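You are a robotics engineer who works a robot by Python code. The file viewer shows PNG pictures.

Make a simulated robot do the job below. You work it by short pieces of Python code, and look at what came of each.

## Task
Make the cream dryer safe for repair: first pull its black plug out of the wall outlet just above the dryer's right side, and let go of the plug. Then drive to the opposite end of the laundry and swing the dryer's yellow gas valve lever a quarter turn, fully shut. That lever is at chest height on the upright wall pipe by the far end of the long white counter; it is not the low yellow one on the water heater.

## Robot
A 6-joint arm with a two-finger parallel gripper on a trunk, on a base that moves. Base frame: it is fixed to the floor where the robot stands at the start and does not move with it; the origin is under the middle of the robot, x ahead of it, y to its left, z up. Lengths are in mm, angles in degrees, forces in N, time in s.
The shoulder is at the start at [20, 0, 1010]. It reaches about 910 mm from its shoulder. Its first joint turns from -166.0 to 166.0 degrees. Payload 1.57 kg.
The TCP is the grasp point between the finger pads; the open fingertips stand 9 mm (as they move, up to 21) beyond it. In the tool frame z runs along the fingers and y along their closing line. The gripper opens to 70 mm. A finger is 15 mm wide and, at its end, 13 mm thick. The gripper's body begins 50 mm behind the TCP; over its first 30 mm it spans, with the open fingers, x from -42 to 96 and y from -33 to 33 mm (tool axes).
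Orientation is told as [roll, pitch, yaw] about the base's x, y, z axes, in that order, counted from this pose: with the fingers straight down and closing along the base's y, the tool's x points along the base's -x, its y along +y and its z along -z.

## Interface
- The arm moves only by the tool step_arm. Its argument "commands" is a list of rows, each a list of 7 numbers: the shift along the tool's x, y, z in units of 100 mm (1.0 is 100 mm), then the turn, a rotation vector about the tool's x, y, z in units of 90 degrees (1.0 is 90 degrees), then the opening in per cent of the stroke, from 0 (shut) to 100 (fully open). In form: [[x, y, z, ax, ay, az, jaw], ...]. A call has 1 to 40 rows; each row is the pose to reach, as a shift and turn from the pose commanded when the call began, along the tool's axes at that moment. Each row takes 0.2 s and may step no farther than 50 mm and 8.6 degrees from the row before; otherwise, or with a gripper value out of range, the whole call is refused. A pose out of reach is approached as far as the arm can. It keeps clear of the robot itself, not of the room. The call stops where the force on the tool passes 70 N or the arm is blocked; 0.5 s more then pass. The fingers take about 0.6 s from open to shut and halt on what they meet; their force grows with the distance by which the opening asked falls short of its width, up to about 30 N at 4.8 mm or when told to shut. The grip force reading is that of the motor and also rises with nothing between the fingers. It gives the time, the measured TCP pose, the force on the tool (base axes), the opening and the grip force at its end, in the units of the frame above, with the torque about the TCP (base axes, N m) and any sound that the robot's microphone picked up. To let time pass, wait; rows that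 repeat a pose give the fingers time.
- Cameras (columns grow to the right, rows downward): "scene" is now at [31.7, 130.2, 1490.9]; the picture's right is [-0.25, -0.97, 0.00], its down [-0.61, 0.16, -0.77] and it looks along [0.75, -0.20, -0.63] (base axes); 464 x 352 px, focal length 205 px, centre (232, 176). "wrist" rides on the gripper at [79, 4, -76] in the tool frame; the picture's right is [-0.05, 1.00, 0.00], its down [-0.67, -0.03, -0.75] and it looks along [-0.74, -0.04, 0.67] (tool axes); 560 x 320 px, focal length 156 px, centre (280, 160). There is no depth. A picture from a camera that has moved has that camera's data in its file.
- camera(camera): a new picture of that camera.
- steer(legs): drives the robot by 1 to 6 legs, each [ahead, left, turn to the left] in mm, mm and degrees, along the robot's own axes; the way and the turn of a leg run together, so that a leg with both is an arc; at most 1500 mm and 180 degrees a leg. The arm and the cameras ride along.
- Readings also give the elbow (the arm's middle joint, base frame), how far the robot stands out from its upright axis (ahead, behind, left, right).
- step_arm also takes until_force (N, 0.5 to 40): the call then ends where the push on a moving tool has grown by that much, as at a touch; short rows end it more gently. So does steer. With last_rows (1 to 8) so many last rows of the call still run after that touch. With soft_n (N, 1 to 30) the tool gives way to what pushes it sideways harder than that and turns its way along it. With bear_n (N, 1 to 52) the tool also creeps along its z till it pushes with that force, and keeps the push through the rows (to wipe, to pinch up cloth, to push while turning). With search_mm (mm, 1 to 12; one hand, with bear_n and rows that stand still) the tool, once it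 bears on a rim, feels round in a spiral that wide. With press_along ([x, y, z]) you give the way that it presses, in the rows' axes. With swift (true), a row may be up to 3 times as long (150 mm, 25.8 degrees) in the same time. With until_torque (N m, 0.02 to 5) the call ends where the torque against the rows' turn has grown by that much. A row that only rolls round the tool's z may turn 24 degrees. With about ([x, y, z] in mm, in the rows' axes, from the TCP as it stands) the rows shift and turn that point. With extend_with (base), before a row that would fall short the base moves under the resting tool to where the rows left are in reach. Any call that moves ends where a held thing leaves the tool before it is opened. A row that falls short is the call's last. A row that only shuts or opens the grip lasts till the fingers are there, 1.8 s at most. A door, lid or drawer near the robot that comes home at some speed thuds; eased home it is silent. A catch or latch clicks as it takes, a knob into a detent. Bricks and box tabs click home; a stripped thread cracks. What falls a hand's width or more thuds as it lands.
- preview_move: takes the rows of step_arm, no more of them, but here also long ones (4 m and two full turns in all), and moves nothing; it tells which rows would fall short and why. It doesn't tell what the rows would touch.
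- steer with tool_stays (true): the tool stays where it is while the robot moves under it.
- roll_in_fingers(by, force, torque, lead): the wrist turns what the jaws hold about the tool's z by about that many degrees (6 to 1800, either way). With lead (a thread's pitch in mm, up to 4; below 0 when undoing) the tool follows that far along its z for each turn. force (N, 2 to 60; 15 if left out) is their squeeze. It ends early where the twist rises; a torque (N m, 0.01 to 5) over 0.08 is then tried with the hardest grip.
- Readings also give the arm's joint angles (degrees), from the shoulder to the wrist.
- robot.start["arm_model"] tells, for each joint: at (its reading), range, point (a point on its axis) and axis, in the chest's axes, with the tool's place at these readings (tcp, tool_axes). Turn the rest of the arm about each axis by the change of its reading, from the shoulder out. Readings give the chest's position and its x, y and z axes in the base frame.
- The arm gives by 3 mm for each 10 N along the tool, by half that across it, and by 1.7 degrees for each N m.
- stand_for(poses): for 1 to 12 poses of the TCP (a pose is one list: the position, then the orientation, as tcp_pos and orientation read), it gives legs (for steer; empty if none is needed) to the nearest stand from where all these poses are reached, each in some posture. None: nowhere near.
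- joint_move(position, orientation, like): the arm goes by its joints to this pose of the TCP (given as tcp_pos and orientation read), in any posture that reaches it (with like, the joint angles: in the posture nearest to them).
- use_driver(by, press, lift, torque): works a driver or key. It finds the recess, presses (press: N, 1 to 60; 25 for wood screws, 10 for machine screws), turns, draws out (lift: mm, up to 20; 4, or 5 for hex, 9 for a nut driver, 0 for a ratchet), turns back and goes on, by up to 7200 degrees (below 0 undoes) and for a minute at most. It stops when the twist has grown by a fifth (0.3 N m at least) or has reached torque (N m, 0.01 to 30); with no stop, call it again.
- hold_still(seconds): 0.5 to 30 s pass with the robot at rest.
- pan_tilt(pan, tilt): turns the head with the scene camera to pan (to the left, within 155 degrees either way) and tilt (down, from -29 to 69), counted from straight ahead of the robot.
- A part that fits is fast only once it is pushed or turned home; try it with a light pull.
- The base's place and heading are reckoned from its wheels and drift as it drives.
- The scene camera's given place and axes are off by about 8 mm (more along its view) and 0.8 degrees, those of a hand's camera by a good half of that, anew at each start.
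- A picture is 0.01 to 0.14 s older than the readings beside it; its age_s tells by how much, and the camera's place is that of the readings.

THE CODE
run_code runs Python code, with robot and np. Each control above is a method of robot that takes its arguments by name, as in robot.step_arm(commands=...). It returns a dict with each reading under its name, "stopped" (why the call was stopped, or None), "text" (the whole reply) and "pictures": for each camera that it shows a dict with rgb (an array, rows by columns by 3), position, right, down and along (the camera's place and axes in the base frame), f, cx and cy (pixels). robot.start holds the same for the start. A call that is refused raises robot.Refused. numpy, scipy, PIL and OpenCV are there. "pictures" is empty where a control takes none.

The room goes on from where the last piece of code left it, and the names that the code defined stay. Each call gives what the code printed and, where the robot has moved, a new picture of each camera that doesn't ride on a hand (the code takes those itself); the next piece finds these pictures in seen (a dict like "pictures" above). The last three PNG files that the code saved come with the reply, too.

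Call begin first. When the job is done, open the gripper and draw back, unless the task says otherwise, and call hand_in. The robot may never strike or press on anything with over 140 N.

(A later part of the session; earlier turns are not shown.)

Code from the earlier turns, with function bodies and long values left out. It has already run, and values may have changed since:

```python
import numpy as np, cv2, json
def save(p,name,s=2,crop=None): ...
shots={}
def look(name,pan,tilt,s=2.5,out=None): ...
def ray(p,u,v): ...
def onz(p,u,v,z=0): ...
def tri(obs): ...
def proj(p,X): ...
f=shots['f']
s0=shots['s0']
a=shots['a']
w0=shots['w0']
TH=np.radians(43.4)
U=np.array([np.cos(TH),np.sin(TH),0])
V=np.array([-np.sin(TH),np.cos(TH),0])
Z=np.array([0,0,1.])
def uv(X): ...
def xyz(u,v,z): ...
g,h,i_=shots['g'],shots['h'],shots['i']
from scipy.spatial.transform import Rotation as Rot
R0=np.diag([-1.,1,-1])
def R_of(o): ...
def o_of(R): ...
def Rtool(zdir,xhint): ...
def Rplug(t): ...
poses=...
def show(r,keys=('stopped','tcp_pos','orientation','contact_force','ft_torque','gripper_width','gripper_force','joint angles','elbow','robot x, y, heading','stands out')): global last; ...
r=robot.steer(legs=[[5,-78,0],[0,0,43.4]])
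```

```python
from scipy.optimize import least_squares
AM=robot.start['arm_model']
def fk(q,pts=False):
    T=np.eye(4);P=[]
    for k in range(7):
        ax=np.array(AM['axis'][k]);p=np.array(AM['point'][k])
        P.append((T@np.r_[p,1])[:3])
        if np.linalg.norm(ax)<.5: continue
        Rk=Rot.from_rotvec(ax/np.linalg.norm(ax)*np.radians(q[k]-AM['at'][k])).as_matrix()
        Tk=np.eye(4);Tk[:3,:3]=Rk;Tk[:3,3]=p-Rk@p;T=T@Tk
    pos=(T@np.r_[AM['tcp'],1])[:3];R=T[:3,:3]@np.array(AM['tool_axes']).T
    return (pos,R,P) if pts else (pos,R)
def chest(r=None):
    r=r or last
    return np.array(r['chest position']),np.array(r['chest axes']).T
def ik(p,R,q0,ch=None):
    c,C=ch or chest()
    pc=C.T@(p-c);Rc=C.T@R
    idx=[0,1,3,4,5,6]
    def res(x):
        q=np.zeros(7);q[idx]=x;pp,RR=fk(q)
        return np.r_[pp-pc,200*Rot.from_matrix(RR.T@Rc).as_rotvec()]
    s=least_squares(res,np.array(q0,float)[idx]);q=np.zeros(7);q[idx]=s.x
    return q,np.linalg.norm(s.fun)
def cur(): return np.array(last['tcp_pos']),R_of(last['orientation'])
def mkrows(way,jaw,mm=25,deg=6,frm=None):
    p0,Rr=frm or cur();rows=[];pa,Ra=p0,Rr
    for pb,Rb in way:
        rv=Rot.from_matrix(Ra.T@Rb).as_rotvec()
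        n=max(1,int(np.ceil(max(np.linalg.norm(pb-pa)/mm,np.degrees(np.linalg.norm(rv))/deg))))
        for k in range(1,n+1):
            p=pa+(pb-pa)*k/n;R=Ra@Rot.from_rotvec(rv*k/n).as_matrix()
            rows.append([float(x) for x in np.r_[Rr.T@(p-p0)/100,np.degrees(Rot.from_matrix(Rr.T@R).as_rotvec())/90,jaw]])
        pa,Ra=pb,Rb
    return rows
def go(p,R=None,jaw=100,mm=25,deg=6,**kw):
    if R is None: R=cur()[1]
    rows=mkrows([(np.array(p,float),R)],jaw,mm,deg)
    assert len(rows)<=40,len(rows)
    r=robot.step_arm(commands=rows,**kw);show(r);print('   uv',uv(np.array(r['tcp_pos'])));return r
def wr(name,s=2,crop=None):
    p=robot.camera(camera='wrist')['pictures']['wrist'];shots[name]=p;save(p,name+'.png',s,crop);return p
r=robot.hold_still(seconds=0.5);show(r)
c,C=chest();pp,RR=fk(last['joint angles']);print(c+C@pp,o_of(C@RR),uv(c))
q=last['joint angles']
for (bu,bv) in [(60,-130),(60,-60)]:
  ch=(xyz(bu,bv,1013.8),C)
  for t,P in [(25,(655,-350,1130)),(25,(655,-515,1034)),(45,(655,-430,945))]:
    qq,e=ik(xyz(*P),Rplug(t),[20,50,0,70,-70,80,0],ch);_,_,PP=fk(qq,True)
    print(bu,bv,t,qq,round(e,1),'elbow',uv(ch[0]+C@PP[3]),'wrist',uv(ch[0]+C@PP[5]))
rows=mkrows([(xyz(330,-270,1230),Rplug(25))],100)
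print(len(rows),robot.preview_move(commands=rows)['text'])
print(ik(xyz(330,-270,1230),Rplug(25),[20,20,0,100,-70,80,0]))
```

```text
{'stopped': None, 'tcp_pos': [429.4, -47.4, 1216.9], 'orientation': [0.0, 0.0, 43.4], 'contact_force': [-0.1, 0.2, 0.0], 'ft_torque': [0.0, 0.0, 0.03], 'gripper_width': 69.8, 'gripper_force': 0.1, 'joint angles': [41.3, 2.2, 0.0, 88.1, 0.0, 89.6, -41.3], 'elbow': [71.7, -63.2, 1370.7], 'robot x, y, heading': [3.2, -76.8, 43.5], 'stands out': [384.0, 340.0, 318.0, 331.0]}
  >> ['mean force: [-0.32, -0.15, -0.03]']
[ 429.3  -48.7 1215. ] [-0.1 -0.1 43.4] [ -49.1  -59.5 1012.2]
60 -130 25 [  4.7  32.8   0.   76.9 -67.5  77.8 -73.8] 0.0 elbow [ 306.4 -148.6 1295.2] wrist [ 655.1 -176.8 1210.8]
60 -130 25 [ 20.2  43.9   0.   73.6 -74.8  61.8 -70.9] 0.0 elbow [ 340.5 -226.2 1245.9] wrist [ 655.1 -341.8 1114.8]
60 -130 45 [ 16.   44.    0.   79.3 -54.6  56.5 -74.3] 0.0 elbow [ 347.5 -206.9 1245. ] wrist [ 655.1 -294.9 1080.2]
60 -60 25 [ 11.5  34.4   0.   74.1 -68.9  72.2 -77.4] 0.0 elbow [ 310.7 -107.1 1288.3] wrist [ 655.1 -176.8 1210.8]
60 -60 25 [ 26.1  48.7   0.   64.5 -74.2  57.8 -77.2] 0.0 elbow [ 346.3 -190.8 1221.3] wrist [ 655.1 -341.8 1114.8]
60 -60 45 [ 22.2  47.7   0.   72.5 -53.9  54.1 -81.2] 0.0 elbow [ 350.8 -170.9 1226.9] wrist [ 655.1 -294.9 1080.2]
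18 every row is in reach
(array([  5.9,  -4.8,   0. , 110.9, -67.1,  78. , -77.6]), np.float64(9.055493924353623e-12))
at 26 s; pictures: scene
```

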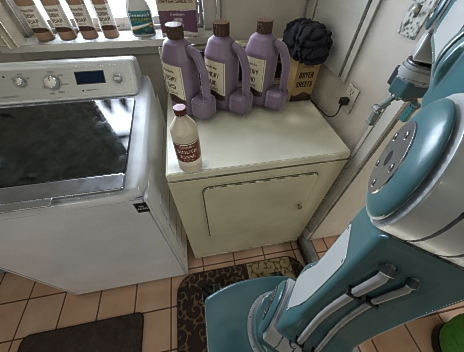

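```python
go(xyz(330,-270,1230),Rplug(25))
r=robot.steer(legs=[[95,-60,0]]);show(r)
print(uv(chest()[0]))
look('k',-20,45)
p=wr('w1');print(p['position'],p['along'],cur()[0]+cur()[1]@np.array([79,4,-76]))
```

```text
{'stopped': None, 'tcp_pos': [424.4, 30.4, 1228.9], 'orientation': [0.2, 64.8, 133.3], 'contact_force': [0.8, -1.0, -0.7], 'ft_torque': [0.02, 0.0, 0.01], 'gripper_width': 69.8, 'gripper_force': 0.0, 'joint angles': [6.1, -4.9, 0.0, 111.7, -67.1, 77.7, -77.0], 'elbow': [27.5, -61.5, 1373.9], 'robot x, y, heading': [3.2, -76.8, 43.5], 'stands out': [432.0, 341.0, 318.0, 331.0]}
  >> ["joints allow a turn about the tool's z of: [250.0, -90.0]"]
   uv [ 329.2 -269.5 1228.9]
{'stopped': None, 'tcp_pos': [538.0, 47.9, 1225.6], 'orientation': [-0.1, 64.8, 133.3], 'contact_force': [-0.3, -0.1, -0.7], 'ft_torque': [-0.01, 0.0, 0.07], 'gripper_width': 69.8, 'gripper_force': 0.0, 'joint angles': [6.0, -4.9, 0.0, 112.0, -67.4, 77.6, -76.6], 'elbow': [134.4, -40.3, 1372.5], 'robot x, y, heading': [115.4, -59.3, 43.5], 'stands out': [432.0, 372.0, 333.0, 331.0]}
[  44.4 -125.  1011.7]
k None [  44.5   51.5 1481.7] [ 0.6  0.3 -0.7]
[ 505.7   75.2 1331.8] [ 0.2 -0.2 -1. ] [ 510.9   70.6 1329.4]
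at 33 s; pictures: scene, k.png, w1.png
```

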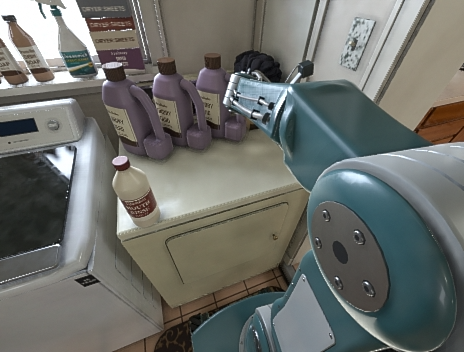

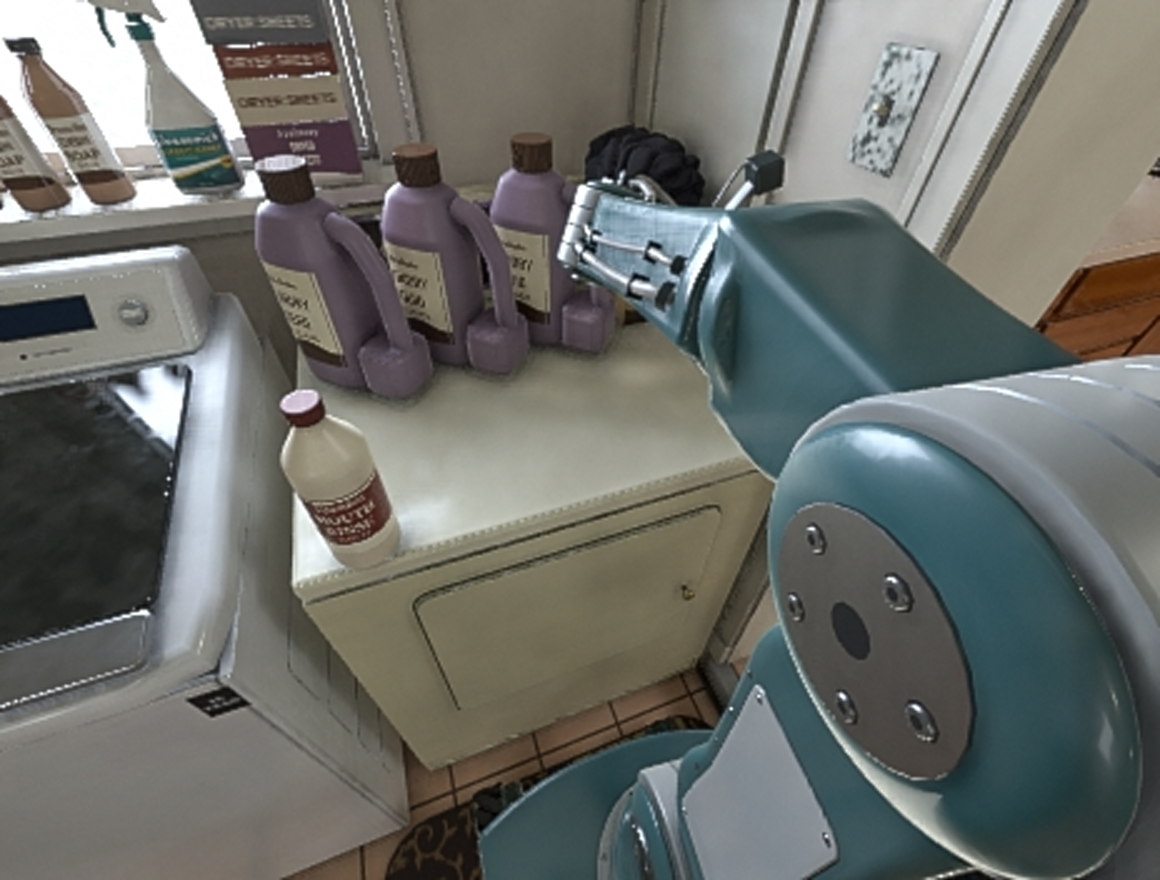

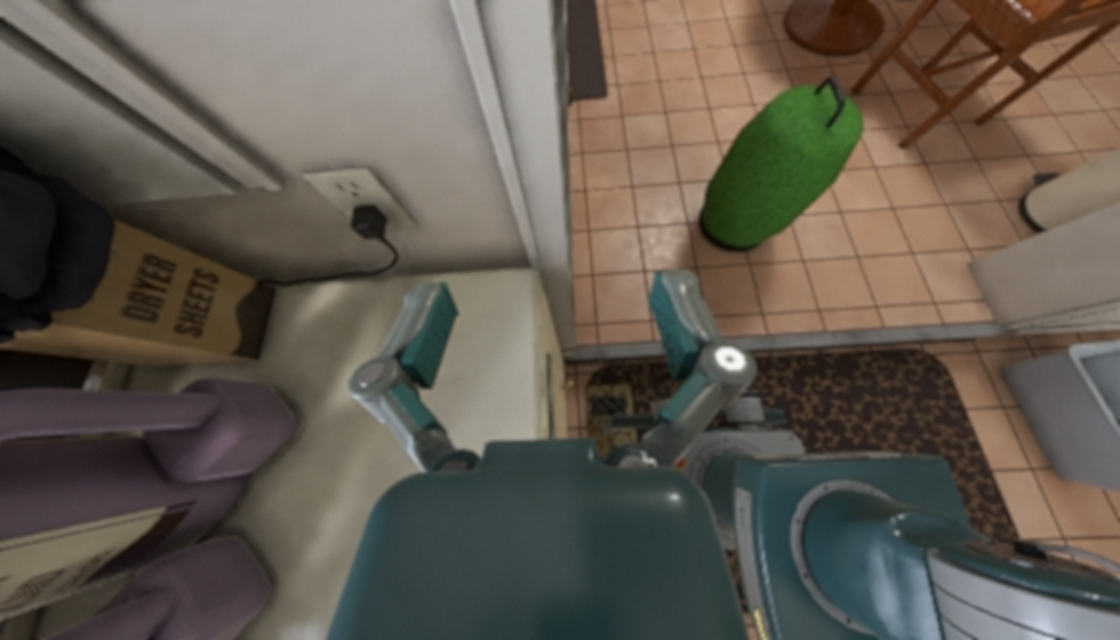

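```python
go(xyz(540,-400,1130),Rplug(25))
wr('w2')
go(xyz(630,-410,1090),Rplug(20))
wr('w3')
look('l',-20,45)
```

```text
{'stopped': None, 'tcp_pos': [663.6, 84.5, 1132.8], 'orientation': [0.0, 65.1, 133.6], 'contact_force': [0.0, -0.2, -0.7], 'ft_torque': [0.0, 0.04, -0.01], 'gripper_width': 69.8, 'gripper_force': 0.2, 'joint angles': [12.3, 18.3, 0.0, 98.9, -72.0, 68.6, -68.9], 'elbow': [256.7, 33.6, 1344.2], 'robot x, y, heading': [115.2, -58.3, 43.2], 'stands out': [549.0, 374.0, 333.0, 331.0]}
  >> ["joints allow a turn about the tool's z of: [240.0, -100.0]"]
   uv [ 540.2 -394.6 1132.8]
{'stopped': None, 'tcp_pos': [739.8, 132.7, 1089.3], 'orientation': [0.3, 69.8, 133.2], 'contact_force': [-0.3, -0.2, 1.0], 'ft_torque': [0.0, 0.01, 0.0], 'gripper_width': 69.8, 'gripper_force': 0.1, 'joint angles': [11.4, 35.3, 0.0, 81.9, -76.2, 71.7, -66.9], 'elbow': [332.6, 82.2, 1282.2], 'robot x, y, heading': [115.2, -58.2, 43.2], 'stands out': [638.0, 373.0, 333.0, 331.0]}
  >> ["joints allow a turn about the tool's z of: [240.0, -100.0]"]
   uv [ 628.7 -411.9 1089.3]
l None [  48.    49.8 1481.9] [ 0.6  0.3 -0.7]
at 38 s; pictures: scene, w2.png, w3.png, l.png
```

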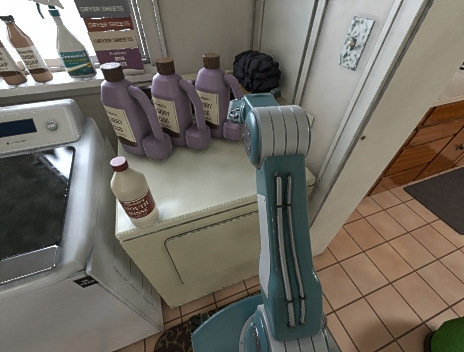

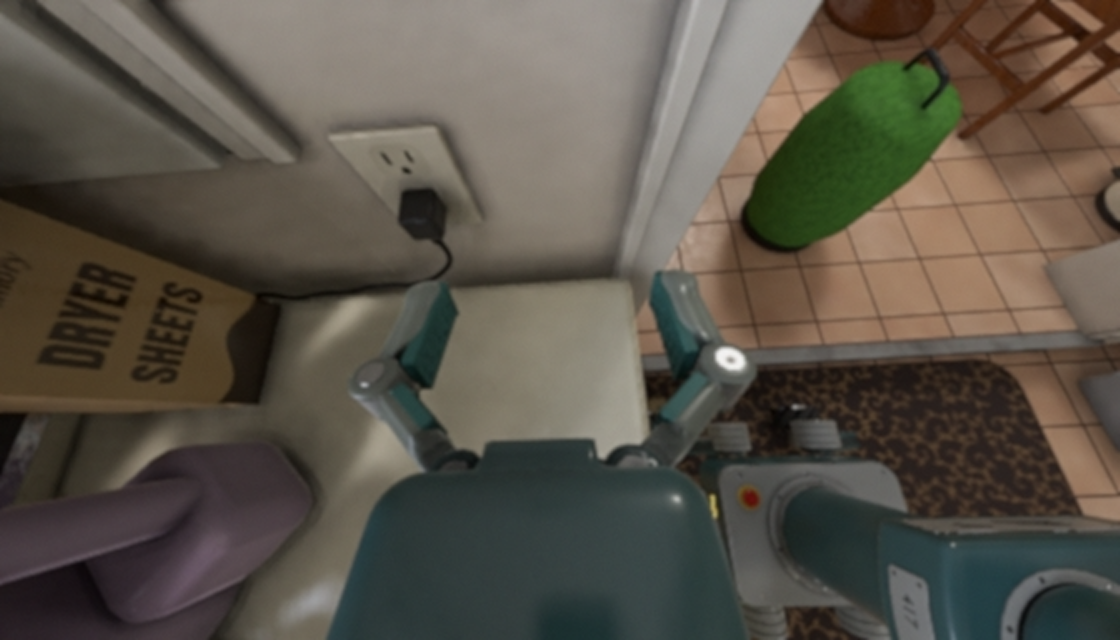

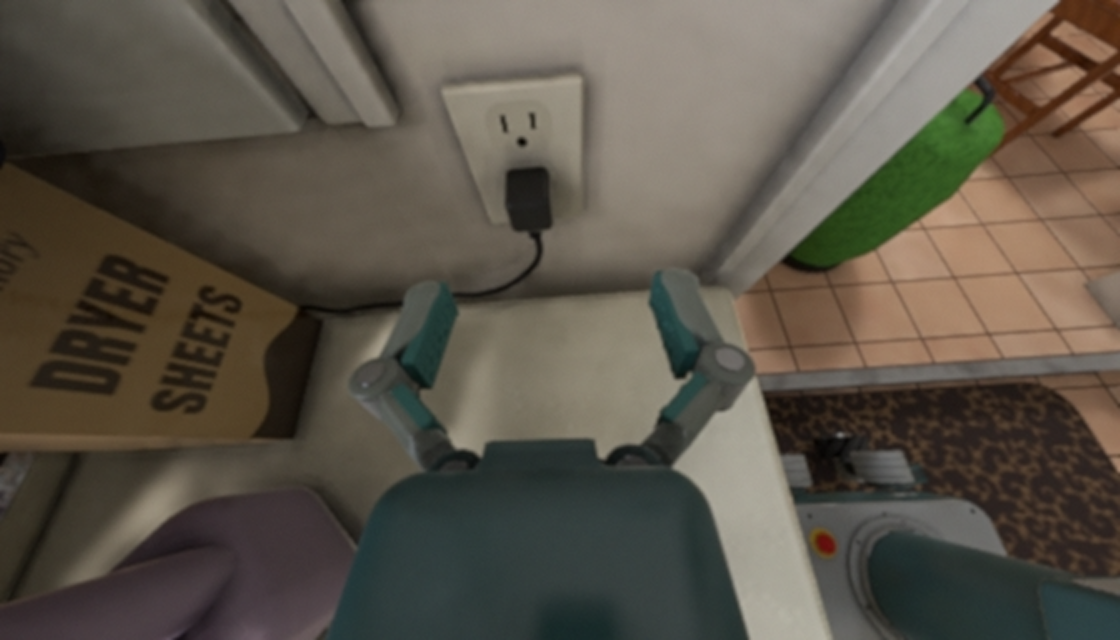

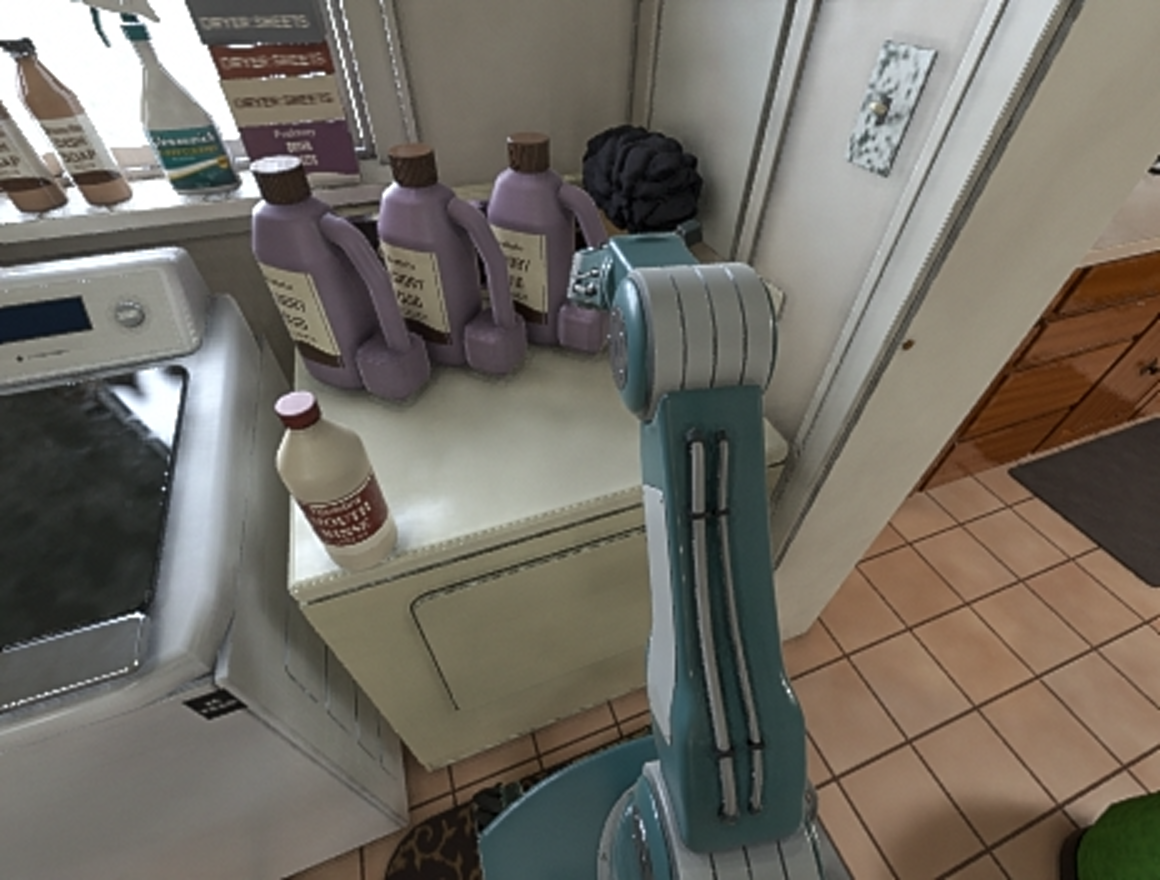

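```python
w1,w2,w3=shots['w1'],shots['w2'],shots['w3']
def T(name,*obs,s=2):
    X,e=tri([(shots[k],u/s,v/s) for k,u,v in obs]);print(name,uv(X),e);return X
T('plate TL',('w1',304,174),('w2',328,135),('w3',442,87))
T('plate TR',('w1',369,168),('w2',437,126),('w3',582,74))
T('plate BR',('w1',416,224),('w2',483,218),('w3',583,218))
T('gnd',('w1',356,194),('w2',407,170),('w3',522,142))
T('plug',('w1',368,222),('w2',422,214),('w3',529,200))
T('dryer corner',('w1',533,270),('w2',630,281),('w3',730,288))
T('box',('w1',258,358),('w2',260,403),('w3',295,437))
T('bottle',('w1',297,422),('w2',313,495))
T('trim',('w1',281,190),('w2',297,161),('w3',395,125))
save(w3,'z.png',8,(215,25,315,150));save(w2,'z2.png',8,(155,50,255,150))
```

```text
plate TL [ 684.2 -530.  1092.8] [3.4, 1.4, 2.2]
plate TR [ 615.5 -531.6 1093.7] [2.5, 1.4, 1.8]
plate BR [ 614.3 -530.6  997.3] [1.1, 3.2, 2.6]
gnd [ 650.3 -529.  1062. ] [2.7, 1.7, 1.3]
plug [ 650.2 -511.1 1035.8] [2.1, 1.6, 0.6]
dryer corner [ 473.4 -498.7  920.8] [2.3, 3.5, 1.9]
box [ 869.8 -378.6  913.8] [0.9, 0.7, 1.3]
bottle [ 790.1 -291.1  915.1] [0.5, 0.5]
trim [ 711.7 -519.7 1083.7] [2.6, 2.2, 1.4]
at 38 s; pictures: z.png, z2.png
```

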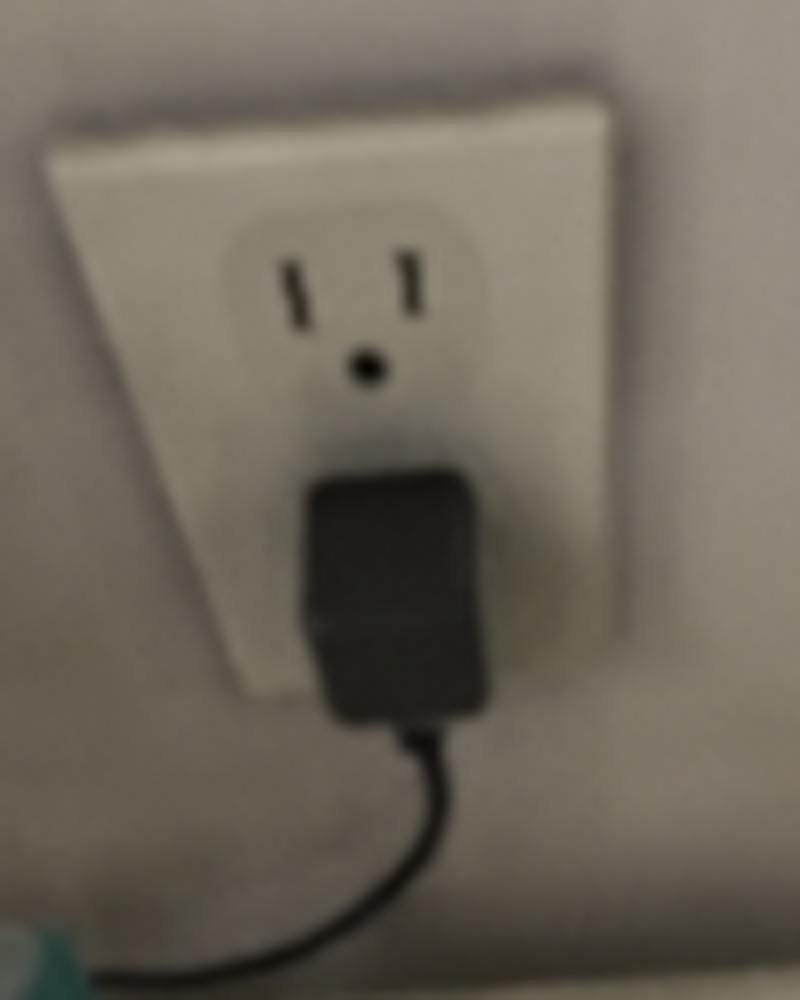

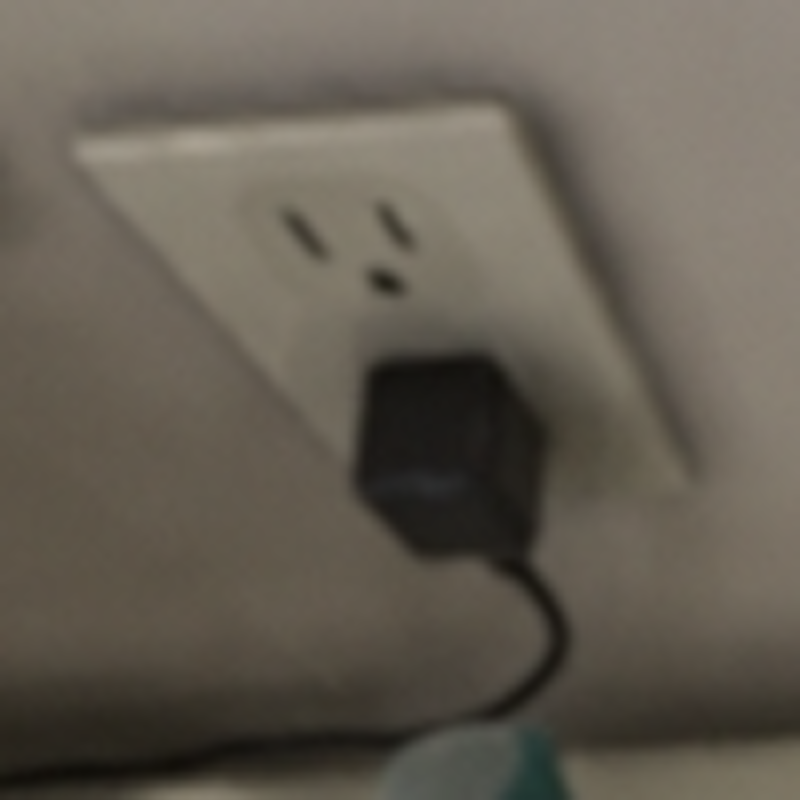

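```python
go(xyz(650,-455,1055),Rplug(25),jaw=70,mm=15)
r=robot.hold_still(seconds=0.5);show(r)
w4=wr('w4')
save(w4,'z.png',6,(200,30,360,200))
def on_v(p,u,v,vv):
    d=ray(p,u,v);t=(vv-p['position']@V)/(d@V);return p['position']+t*d
print(proj(w4,xyz(650,-511,1036)),proj(w4,cur()[0]))
```

```text
{'stopped': None, 'tcp_pos': [788.6, 114.9, 1056.6], 'orientation': [-0.4, 65.4, 133.4], 'contact_force': [-0.1, -0.7, -0.1], 'ft_torque': [-0.03, -0.01, -0.02], 'gripper_width': 49.0, 'gripper_force': 0.1, 'joint angles': [15.7, 41.4, 0.0, 74.2, -73.0, 66.1, -71.2], 'elbow': [366.9, 81.6, 1254.1], 'robot x, y, heading': [115.2, -58.2, 43.2], 'stands out': [658.0, 373.0, 333.0, 357.0]}
  >> ["joints allow a turn about the tool's z of: [240.0, -100.0]"]
   uv [ 651.9 -458.4 1056.6]
{'stopped': None, 'tcp_pos': [788.3, 115.1, 1056.9], 'orientation': [-0.4, 65.4, 133.4], 'contact_force': [-0.3, 0.4, 0.0], 'ft_torque': [0.03, 0.03, 0.02], 'gripper_width': 49.0, 'gripper_force': 0.0, 'joint angles': [15.7, 41.4, 0.0, 74.3, -73.1, 66.0, -71.1], 'elbow': [363.9, 79.0, 1258.2], 'robot x, y, heading': [115.2, -58.3, 43.2], 'stands out': [657.0, 373.0, 333.0, 356.0]}
  >> ['mean force: [0.04, 0.12, 0.01]']
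[281.  106.8] [278.5 151.8]
at 40 s; pictures: scene, w4.png, z.png
```

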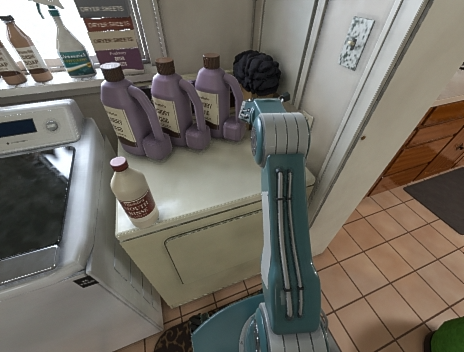

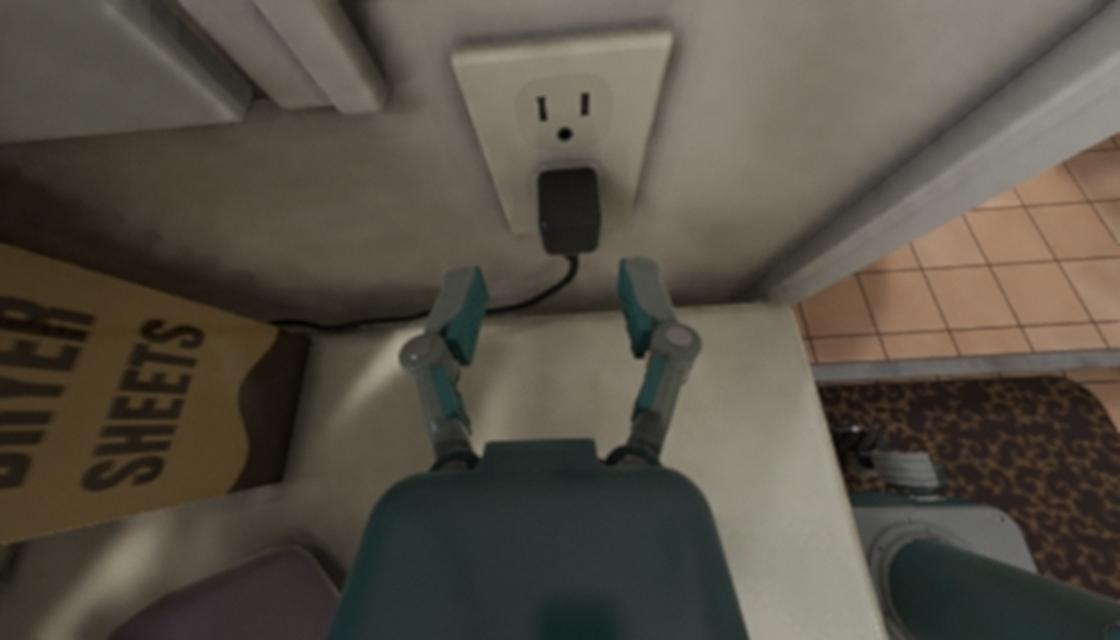

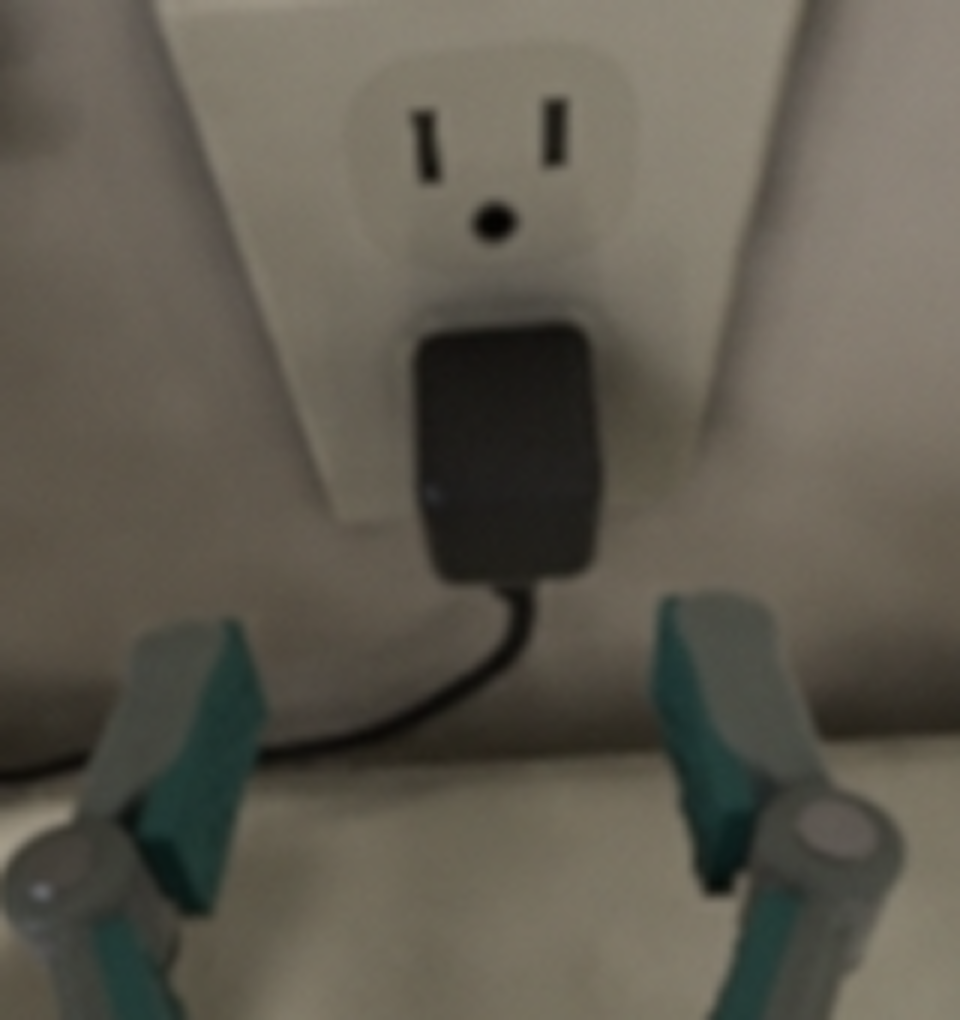

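```python
A=T('wTL',('w2',201,95.25),('w3',253.5,85),('w4',269.2,86.3),s=1)
A=T('wTR',('w2',216.25,94.4),('w3',273.75,83.5),('w4',298,83.7),s=1)
A=T('fTL',('w2',199.4,110.25),('w3',253.1,103.5),('w4',270,112.8),s=1)
A=T('fTR',('w2',214.75,110),('w3',274.75,101.9),('w4',300.3,111.3),s=1)
A=T('fBL',('w2',206.9,119.4),('w3',256.9,115.9),('w4',273.3,127.2),s=1)
A=T('fBR',('w2',221,119.1),('w3',276.25,114.6),('w4',298.7,126.2),s=1)
A=T('gnd',('w2',203.3,85.2),('w3',261,71),('w4',282.3,67),s=1)
A=T('plTL',('w2',328,135),('w3',442,88),('w4',452,56))
A=T('plTR',('w2',437,128),('w3',582,76),('w4',672,34))
# wall direction from the dryer's top edge and plate top edge
print(uv(onz(w4,330/2,335/2,915)),uv(onz(w4,790/2,304/2,915)))
print(uv(onz(w4,452/2,56/2,1093)),uv(onz(w4,672/2,34/2,1093)))
# finger tips in tool frame
p0,Rr=cur()
for nm,(u,v),y in [('Ltip',(238.5,133.5),-24.5),('Rtip',(311.5,129.5),24.5),('Lback',(223,167.5),-24.5),('Rback',(325,164),24.5)]:
    o=Rr.T@(w4['position']-p0);d=Rr.T@ray(w4,u,v);t=(7.5-o[0])/d[0];print(nm,o+t*d)
```

```text
wTL [ 661.2 -525.  1048.1] [0.5, 1.5, 1.3]
wTR [ 635.6 -521.9 1051.9] [0.5, 1.7, 1.3]
fTL [ 660.9 -498.6 1046.3] [1.4, 1.9, 1.7]
fTR [ 635.  -494.6 1051.5] [1.0, 1.7, 1.2]
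fBL [ 659.9 -496.  1025.9] [1.2, 2.0, 1.6]
fBR [ 634.9 -493.3 1030. ] [0.8, 1.5, 1.1]
gnd [ 648.8 -527.1 1065.2] [0.6, 1.8, 1.5]
plTL [ 683.9 -530.3 1094. ] [0.3, 1.6, 1.7]
plTR [ 614.8 -529.9 1095.3] [0.7, 1.9, 1.3]
[ 854.  -488.9  915. ] [ 470.3 -503.5  915. ]
[ 682.5 -530.8 1093. ] [ 612.3 -533.8 1093. ]
Ltip [  7.5 -29.6  13.5]
Rtip [ 7.5 24.8 14.4]
Lback [  7.5 -33.3 -19.1]
Rback [  7.5  28.2 -19.1]
at 40 s; pictures: none, as the robot has not moved
```

```python
def Rp(t,yaw=1.2): return Rot.from_euler('z',yaw,degrees=True).as_matrix()@Rplug(t)
go(xyz(645.5,-480,1042),Rp(22),jaw=70,mm=10)
wr('w5')
go(xyz(646,-502,1038),Rp(22),jaw=70,mm=5,until_force=5)
w6=wr('w6');save(w6,'z.png',6,(200,60,360,220))
```

```text
{'stopped': None, 'tcp_pos': [798.0, 96.2, 1042.0], 'orientation': [-0.3, 67.9, 134.2], 'contact_force': [0.5, 0.1, 0.3], 'ft_torque': [-0.03, -0.01, -0.01], 'gripper_width': 49.0, 'gripper_force': 0.1, 'joint angles': [17.6, 42.5, 0.0, 76.4, -78.0, 63.9, -67.3], 'elbow': [373.1, 73.9, 1252.4], 'robot x, y, heading': [115.2, -58.3, 43.2], 'stands out': [651.0, 373.0, 333.0, 378.0]}
  >> ["joints allow a turn about the tool's z of: [240.0, -100.0]"]
   uv [ 645.9 -478.4 1042. ]
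{'stopped': None, 'tcp_pos': [813.9, 78.0, 1036.9], 'orientation': [-0.4, 67.9, 134.2], 'contact_force': [-1.0, -0.4, -0.3], 'ft_torque': [0.0, 0.02, 0.01], 'gripper_width': 49.0, 'gripper_force': 0.0, 'joint angles': [19.7, 43.8, 0.0, 74.6, -78.6, 62.1, -68.2], 'elbow': [381.3, 69.6, 1246.0], 'robot x, y, heading': [115.2, -58.3, 43.2], 'stands out': [651.0, 373.0, 333.0, 402.0]}
  >> ["joints allow a turn about the tool's z of: [240.0, -100.0]"]
   uv [ 645.  -502.5 1036.9]
at 43 s; pictures: scene, w5.png, w6.png, z.png
```

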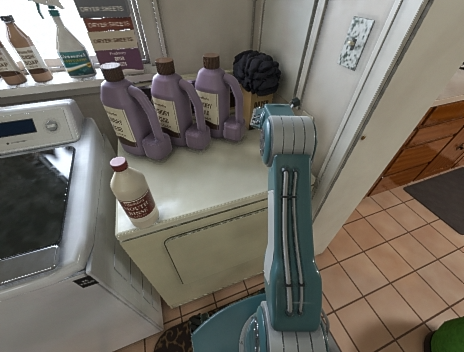

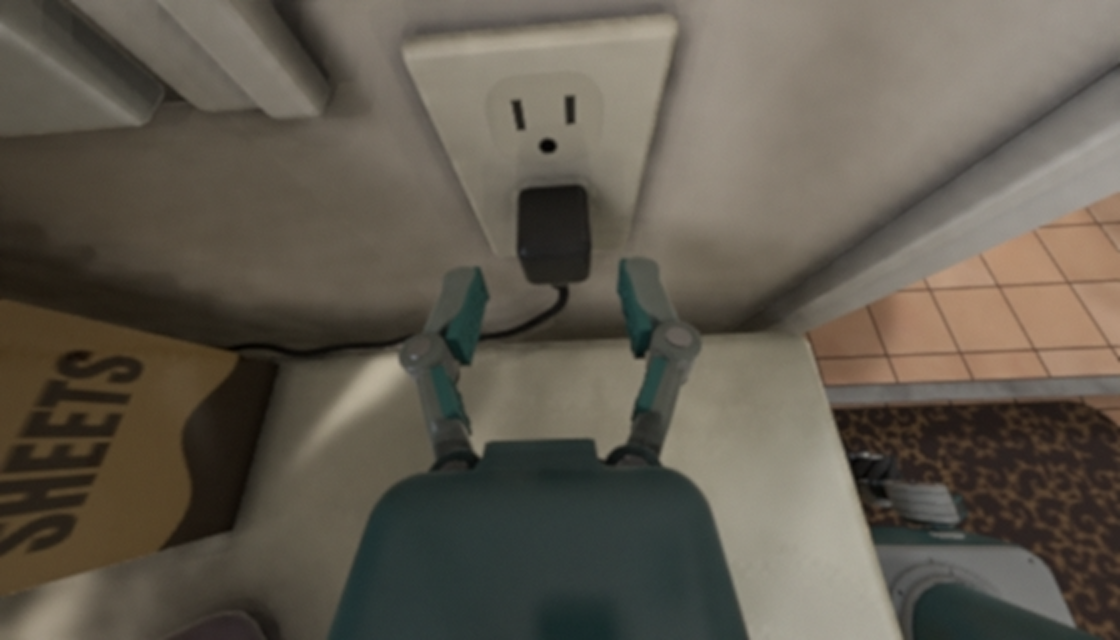

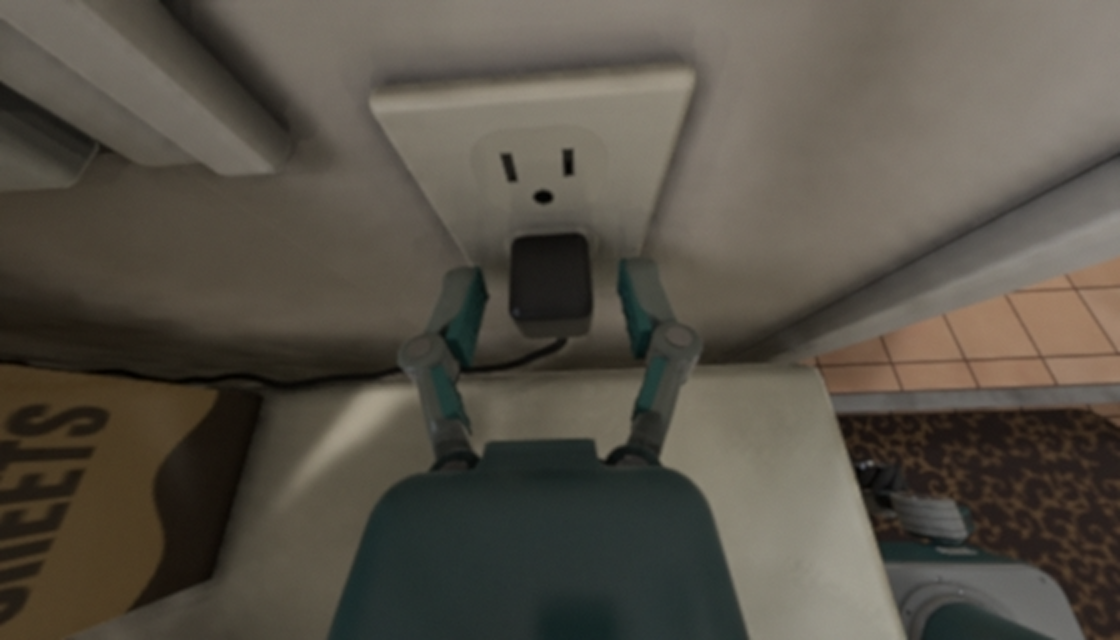

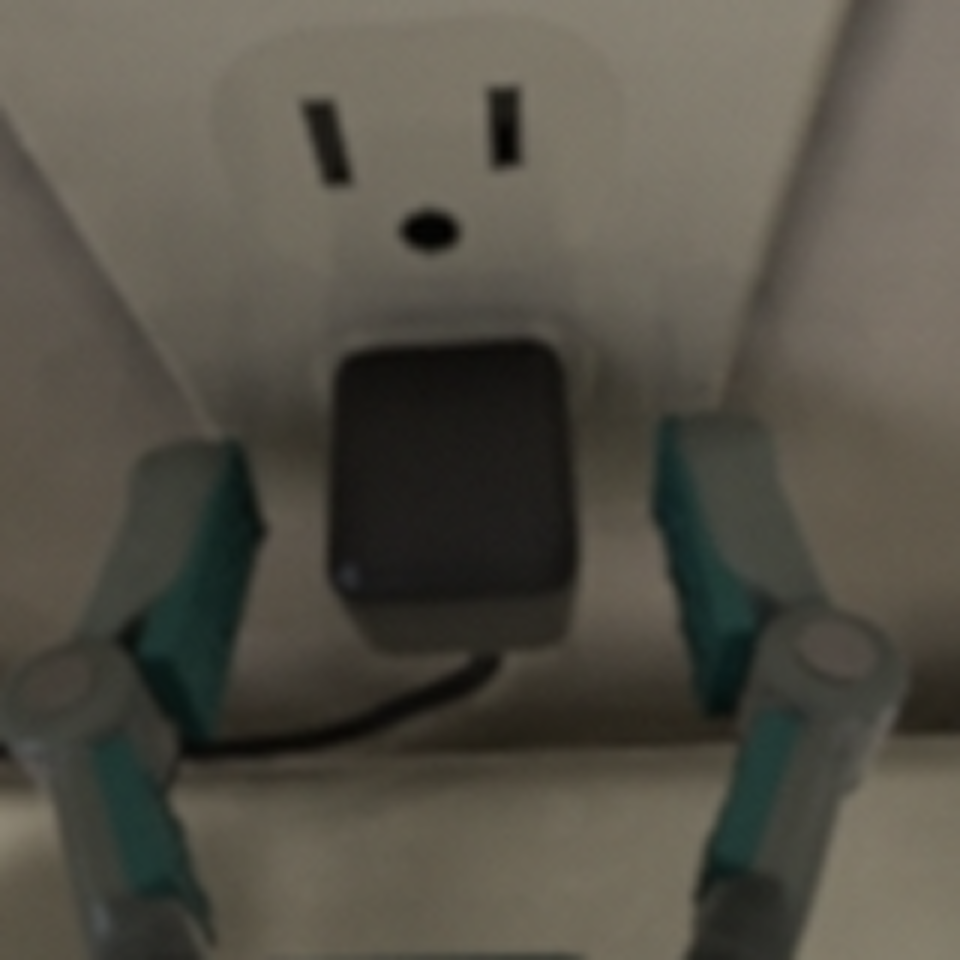

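```python
A=T('gnd',('w3',261,71),('w4',282.3,67),('w5',274,72.8),('w6',271.7,98.5),s=1)
A=T('wTL',('w3',253.5,85),('w4',269.2,86.3),('w6',256.5,118.5),s=1)
A=T('fTL',('w3',253.1,103.5),('w4',270,112.8),('w6',255,159),s=1)
A=T('fBL',('w3',256.9,115.9),('w4',273.3,127.2),('w6',262.5,169),s=1)
r=robot.step_arm(commands=[[0,0,0,0,0,0,50],[0,0,0,0,0,0,0],[0,0,0,0,0,0,0],[0,0,0,0,0,0,0]]);show(r)
w7=wr('w7');save(w7,'z.png',6,(200,60,360,220))
```

```text
gnd [ 648.4 -522.5 1069.8] [1.8, 1.3, 1.0, 0.8]
wTL [ 661.  -523.9 1049.2] [1.5, 1.3, 0.6]
fTL [ 659.8 -493.4 1051.8] [1.6, 1.4, 0.2]
fBL [ 659.3 -493.5 1028.8] [1.9, 1.3, 0.6]
{'stopped': None, 'tcp_pos': [812.2, 77.9, 1038.1], 'orientation': [0.2, 67.8, 134.8], 'contact_force': [-3.5, -0.9, -0.8], 'ft_torque': [-0.02, -0.02, -0.07], 'gripper_width': 28.1, 'gripper_force': 30.0, 'joint angles': [19.7, 43.7, 0.0, 74.8, -78.6, 62.0, -68.5], 'elbow': [383.1, 65.1, 1243.0], 'robot x, y, heading': [115.2, -58.3, 43.2], 'stands out': [650.0, 373.0, 333.0, 405.0]}
  >> ['mean force: [-1.88, -1.0, 0.1]', "joints allow a turn about the tool's z of: [240.0, -100.0]"]
at 44 s; pictures: scene, w7.png, z.png
```

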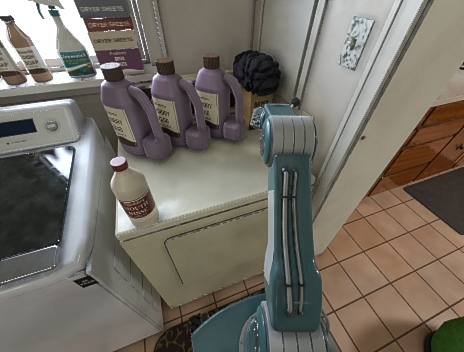

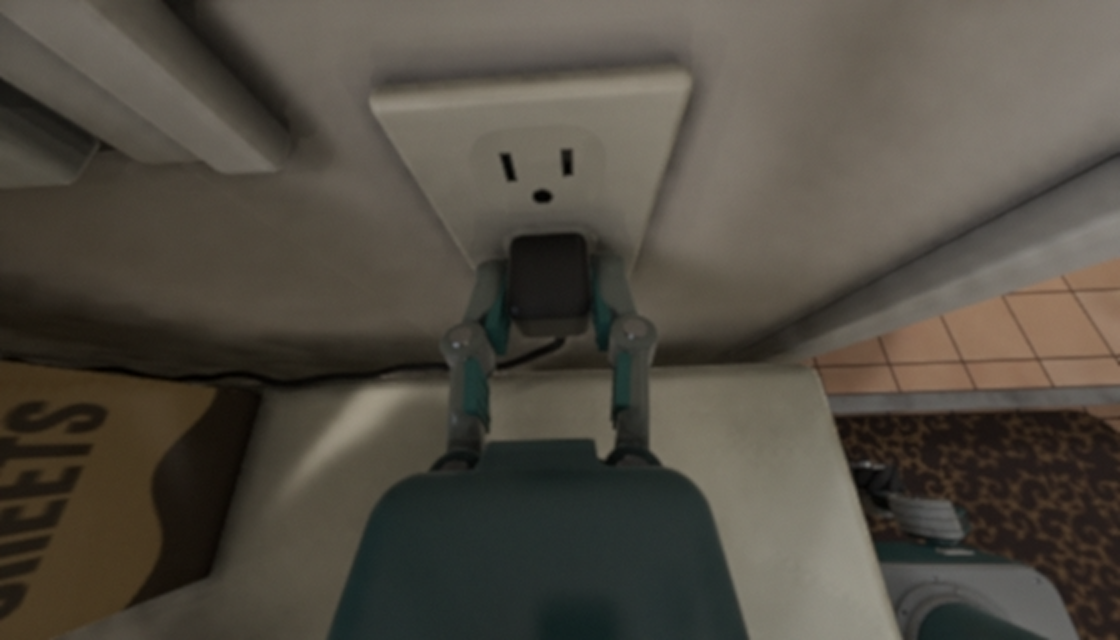

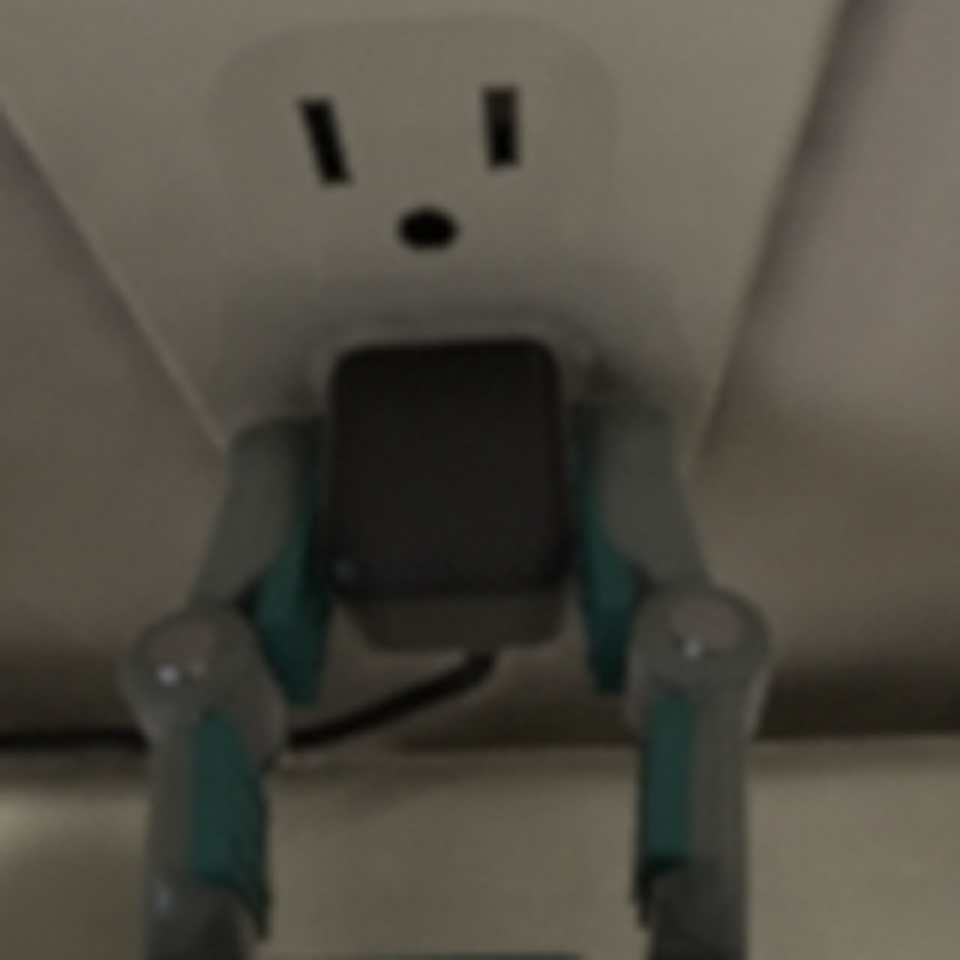

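```python
N=Rot.from_euler('z',1.3,degrees=True).apply(V)
p0,Rr=cur();dl=Rr.T@N
def pull(d,n):
    r=robot.step_arm(commands=[[*(dl*d*k/n/100),0,0,0,0] for k in range(1,n+1)]);show(r,('stopped','contact_force','ft_torque','gripper_width','gripper_force'));print(uv(np.array(r['tcp_pos'])),uv(np.array(r['contact_force'])));return r
pull(8,4)
wr('w8')
r=pull(10,5)
w9=wr('w9');save(w9,'z.png',6,(200,60,360,220))
```

```text
{'stopped': None, 'contact_force': [-0.4, 0.8, 0.0], 'ft_torque': [0.01, 0.03, 0.03], 'gripper_width': 28.1, 'gripper_force': 29.9}
  >> ["joints allow a turn about the tool's z of: [240.0, -100.0]", 'heard: pop']
[ 646.  -492.8 1037.5] [0.3 0.9 0. ]
{'stopped': None, 'contact_force': [-0.4, 0.6, 0.7], 'ft_torque': [0.0, -0.03, -0.03], 'gripper_width': 28.1, 'gripper_force': 30.1}
  >> ["joints allow a turn about the tool's z of: [240.0, -100.0]"]
[ 644.4 -483.5 1036.8] [0.1 0.7 0.7]
at 47 s; pictures: scene, w8.png, w9.png, z.png
```

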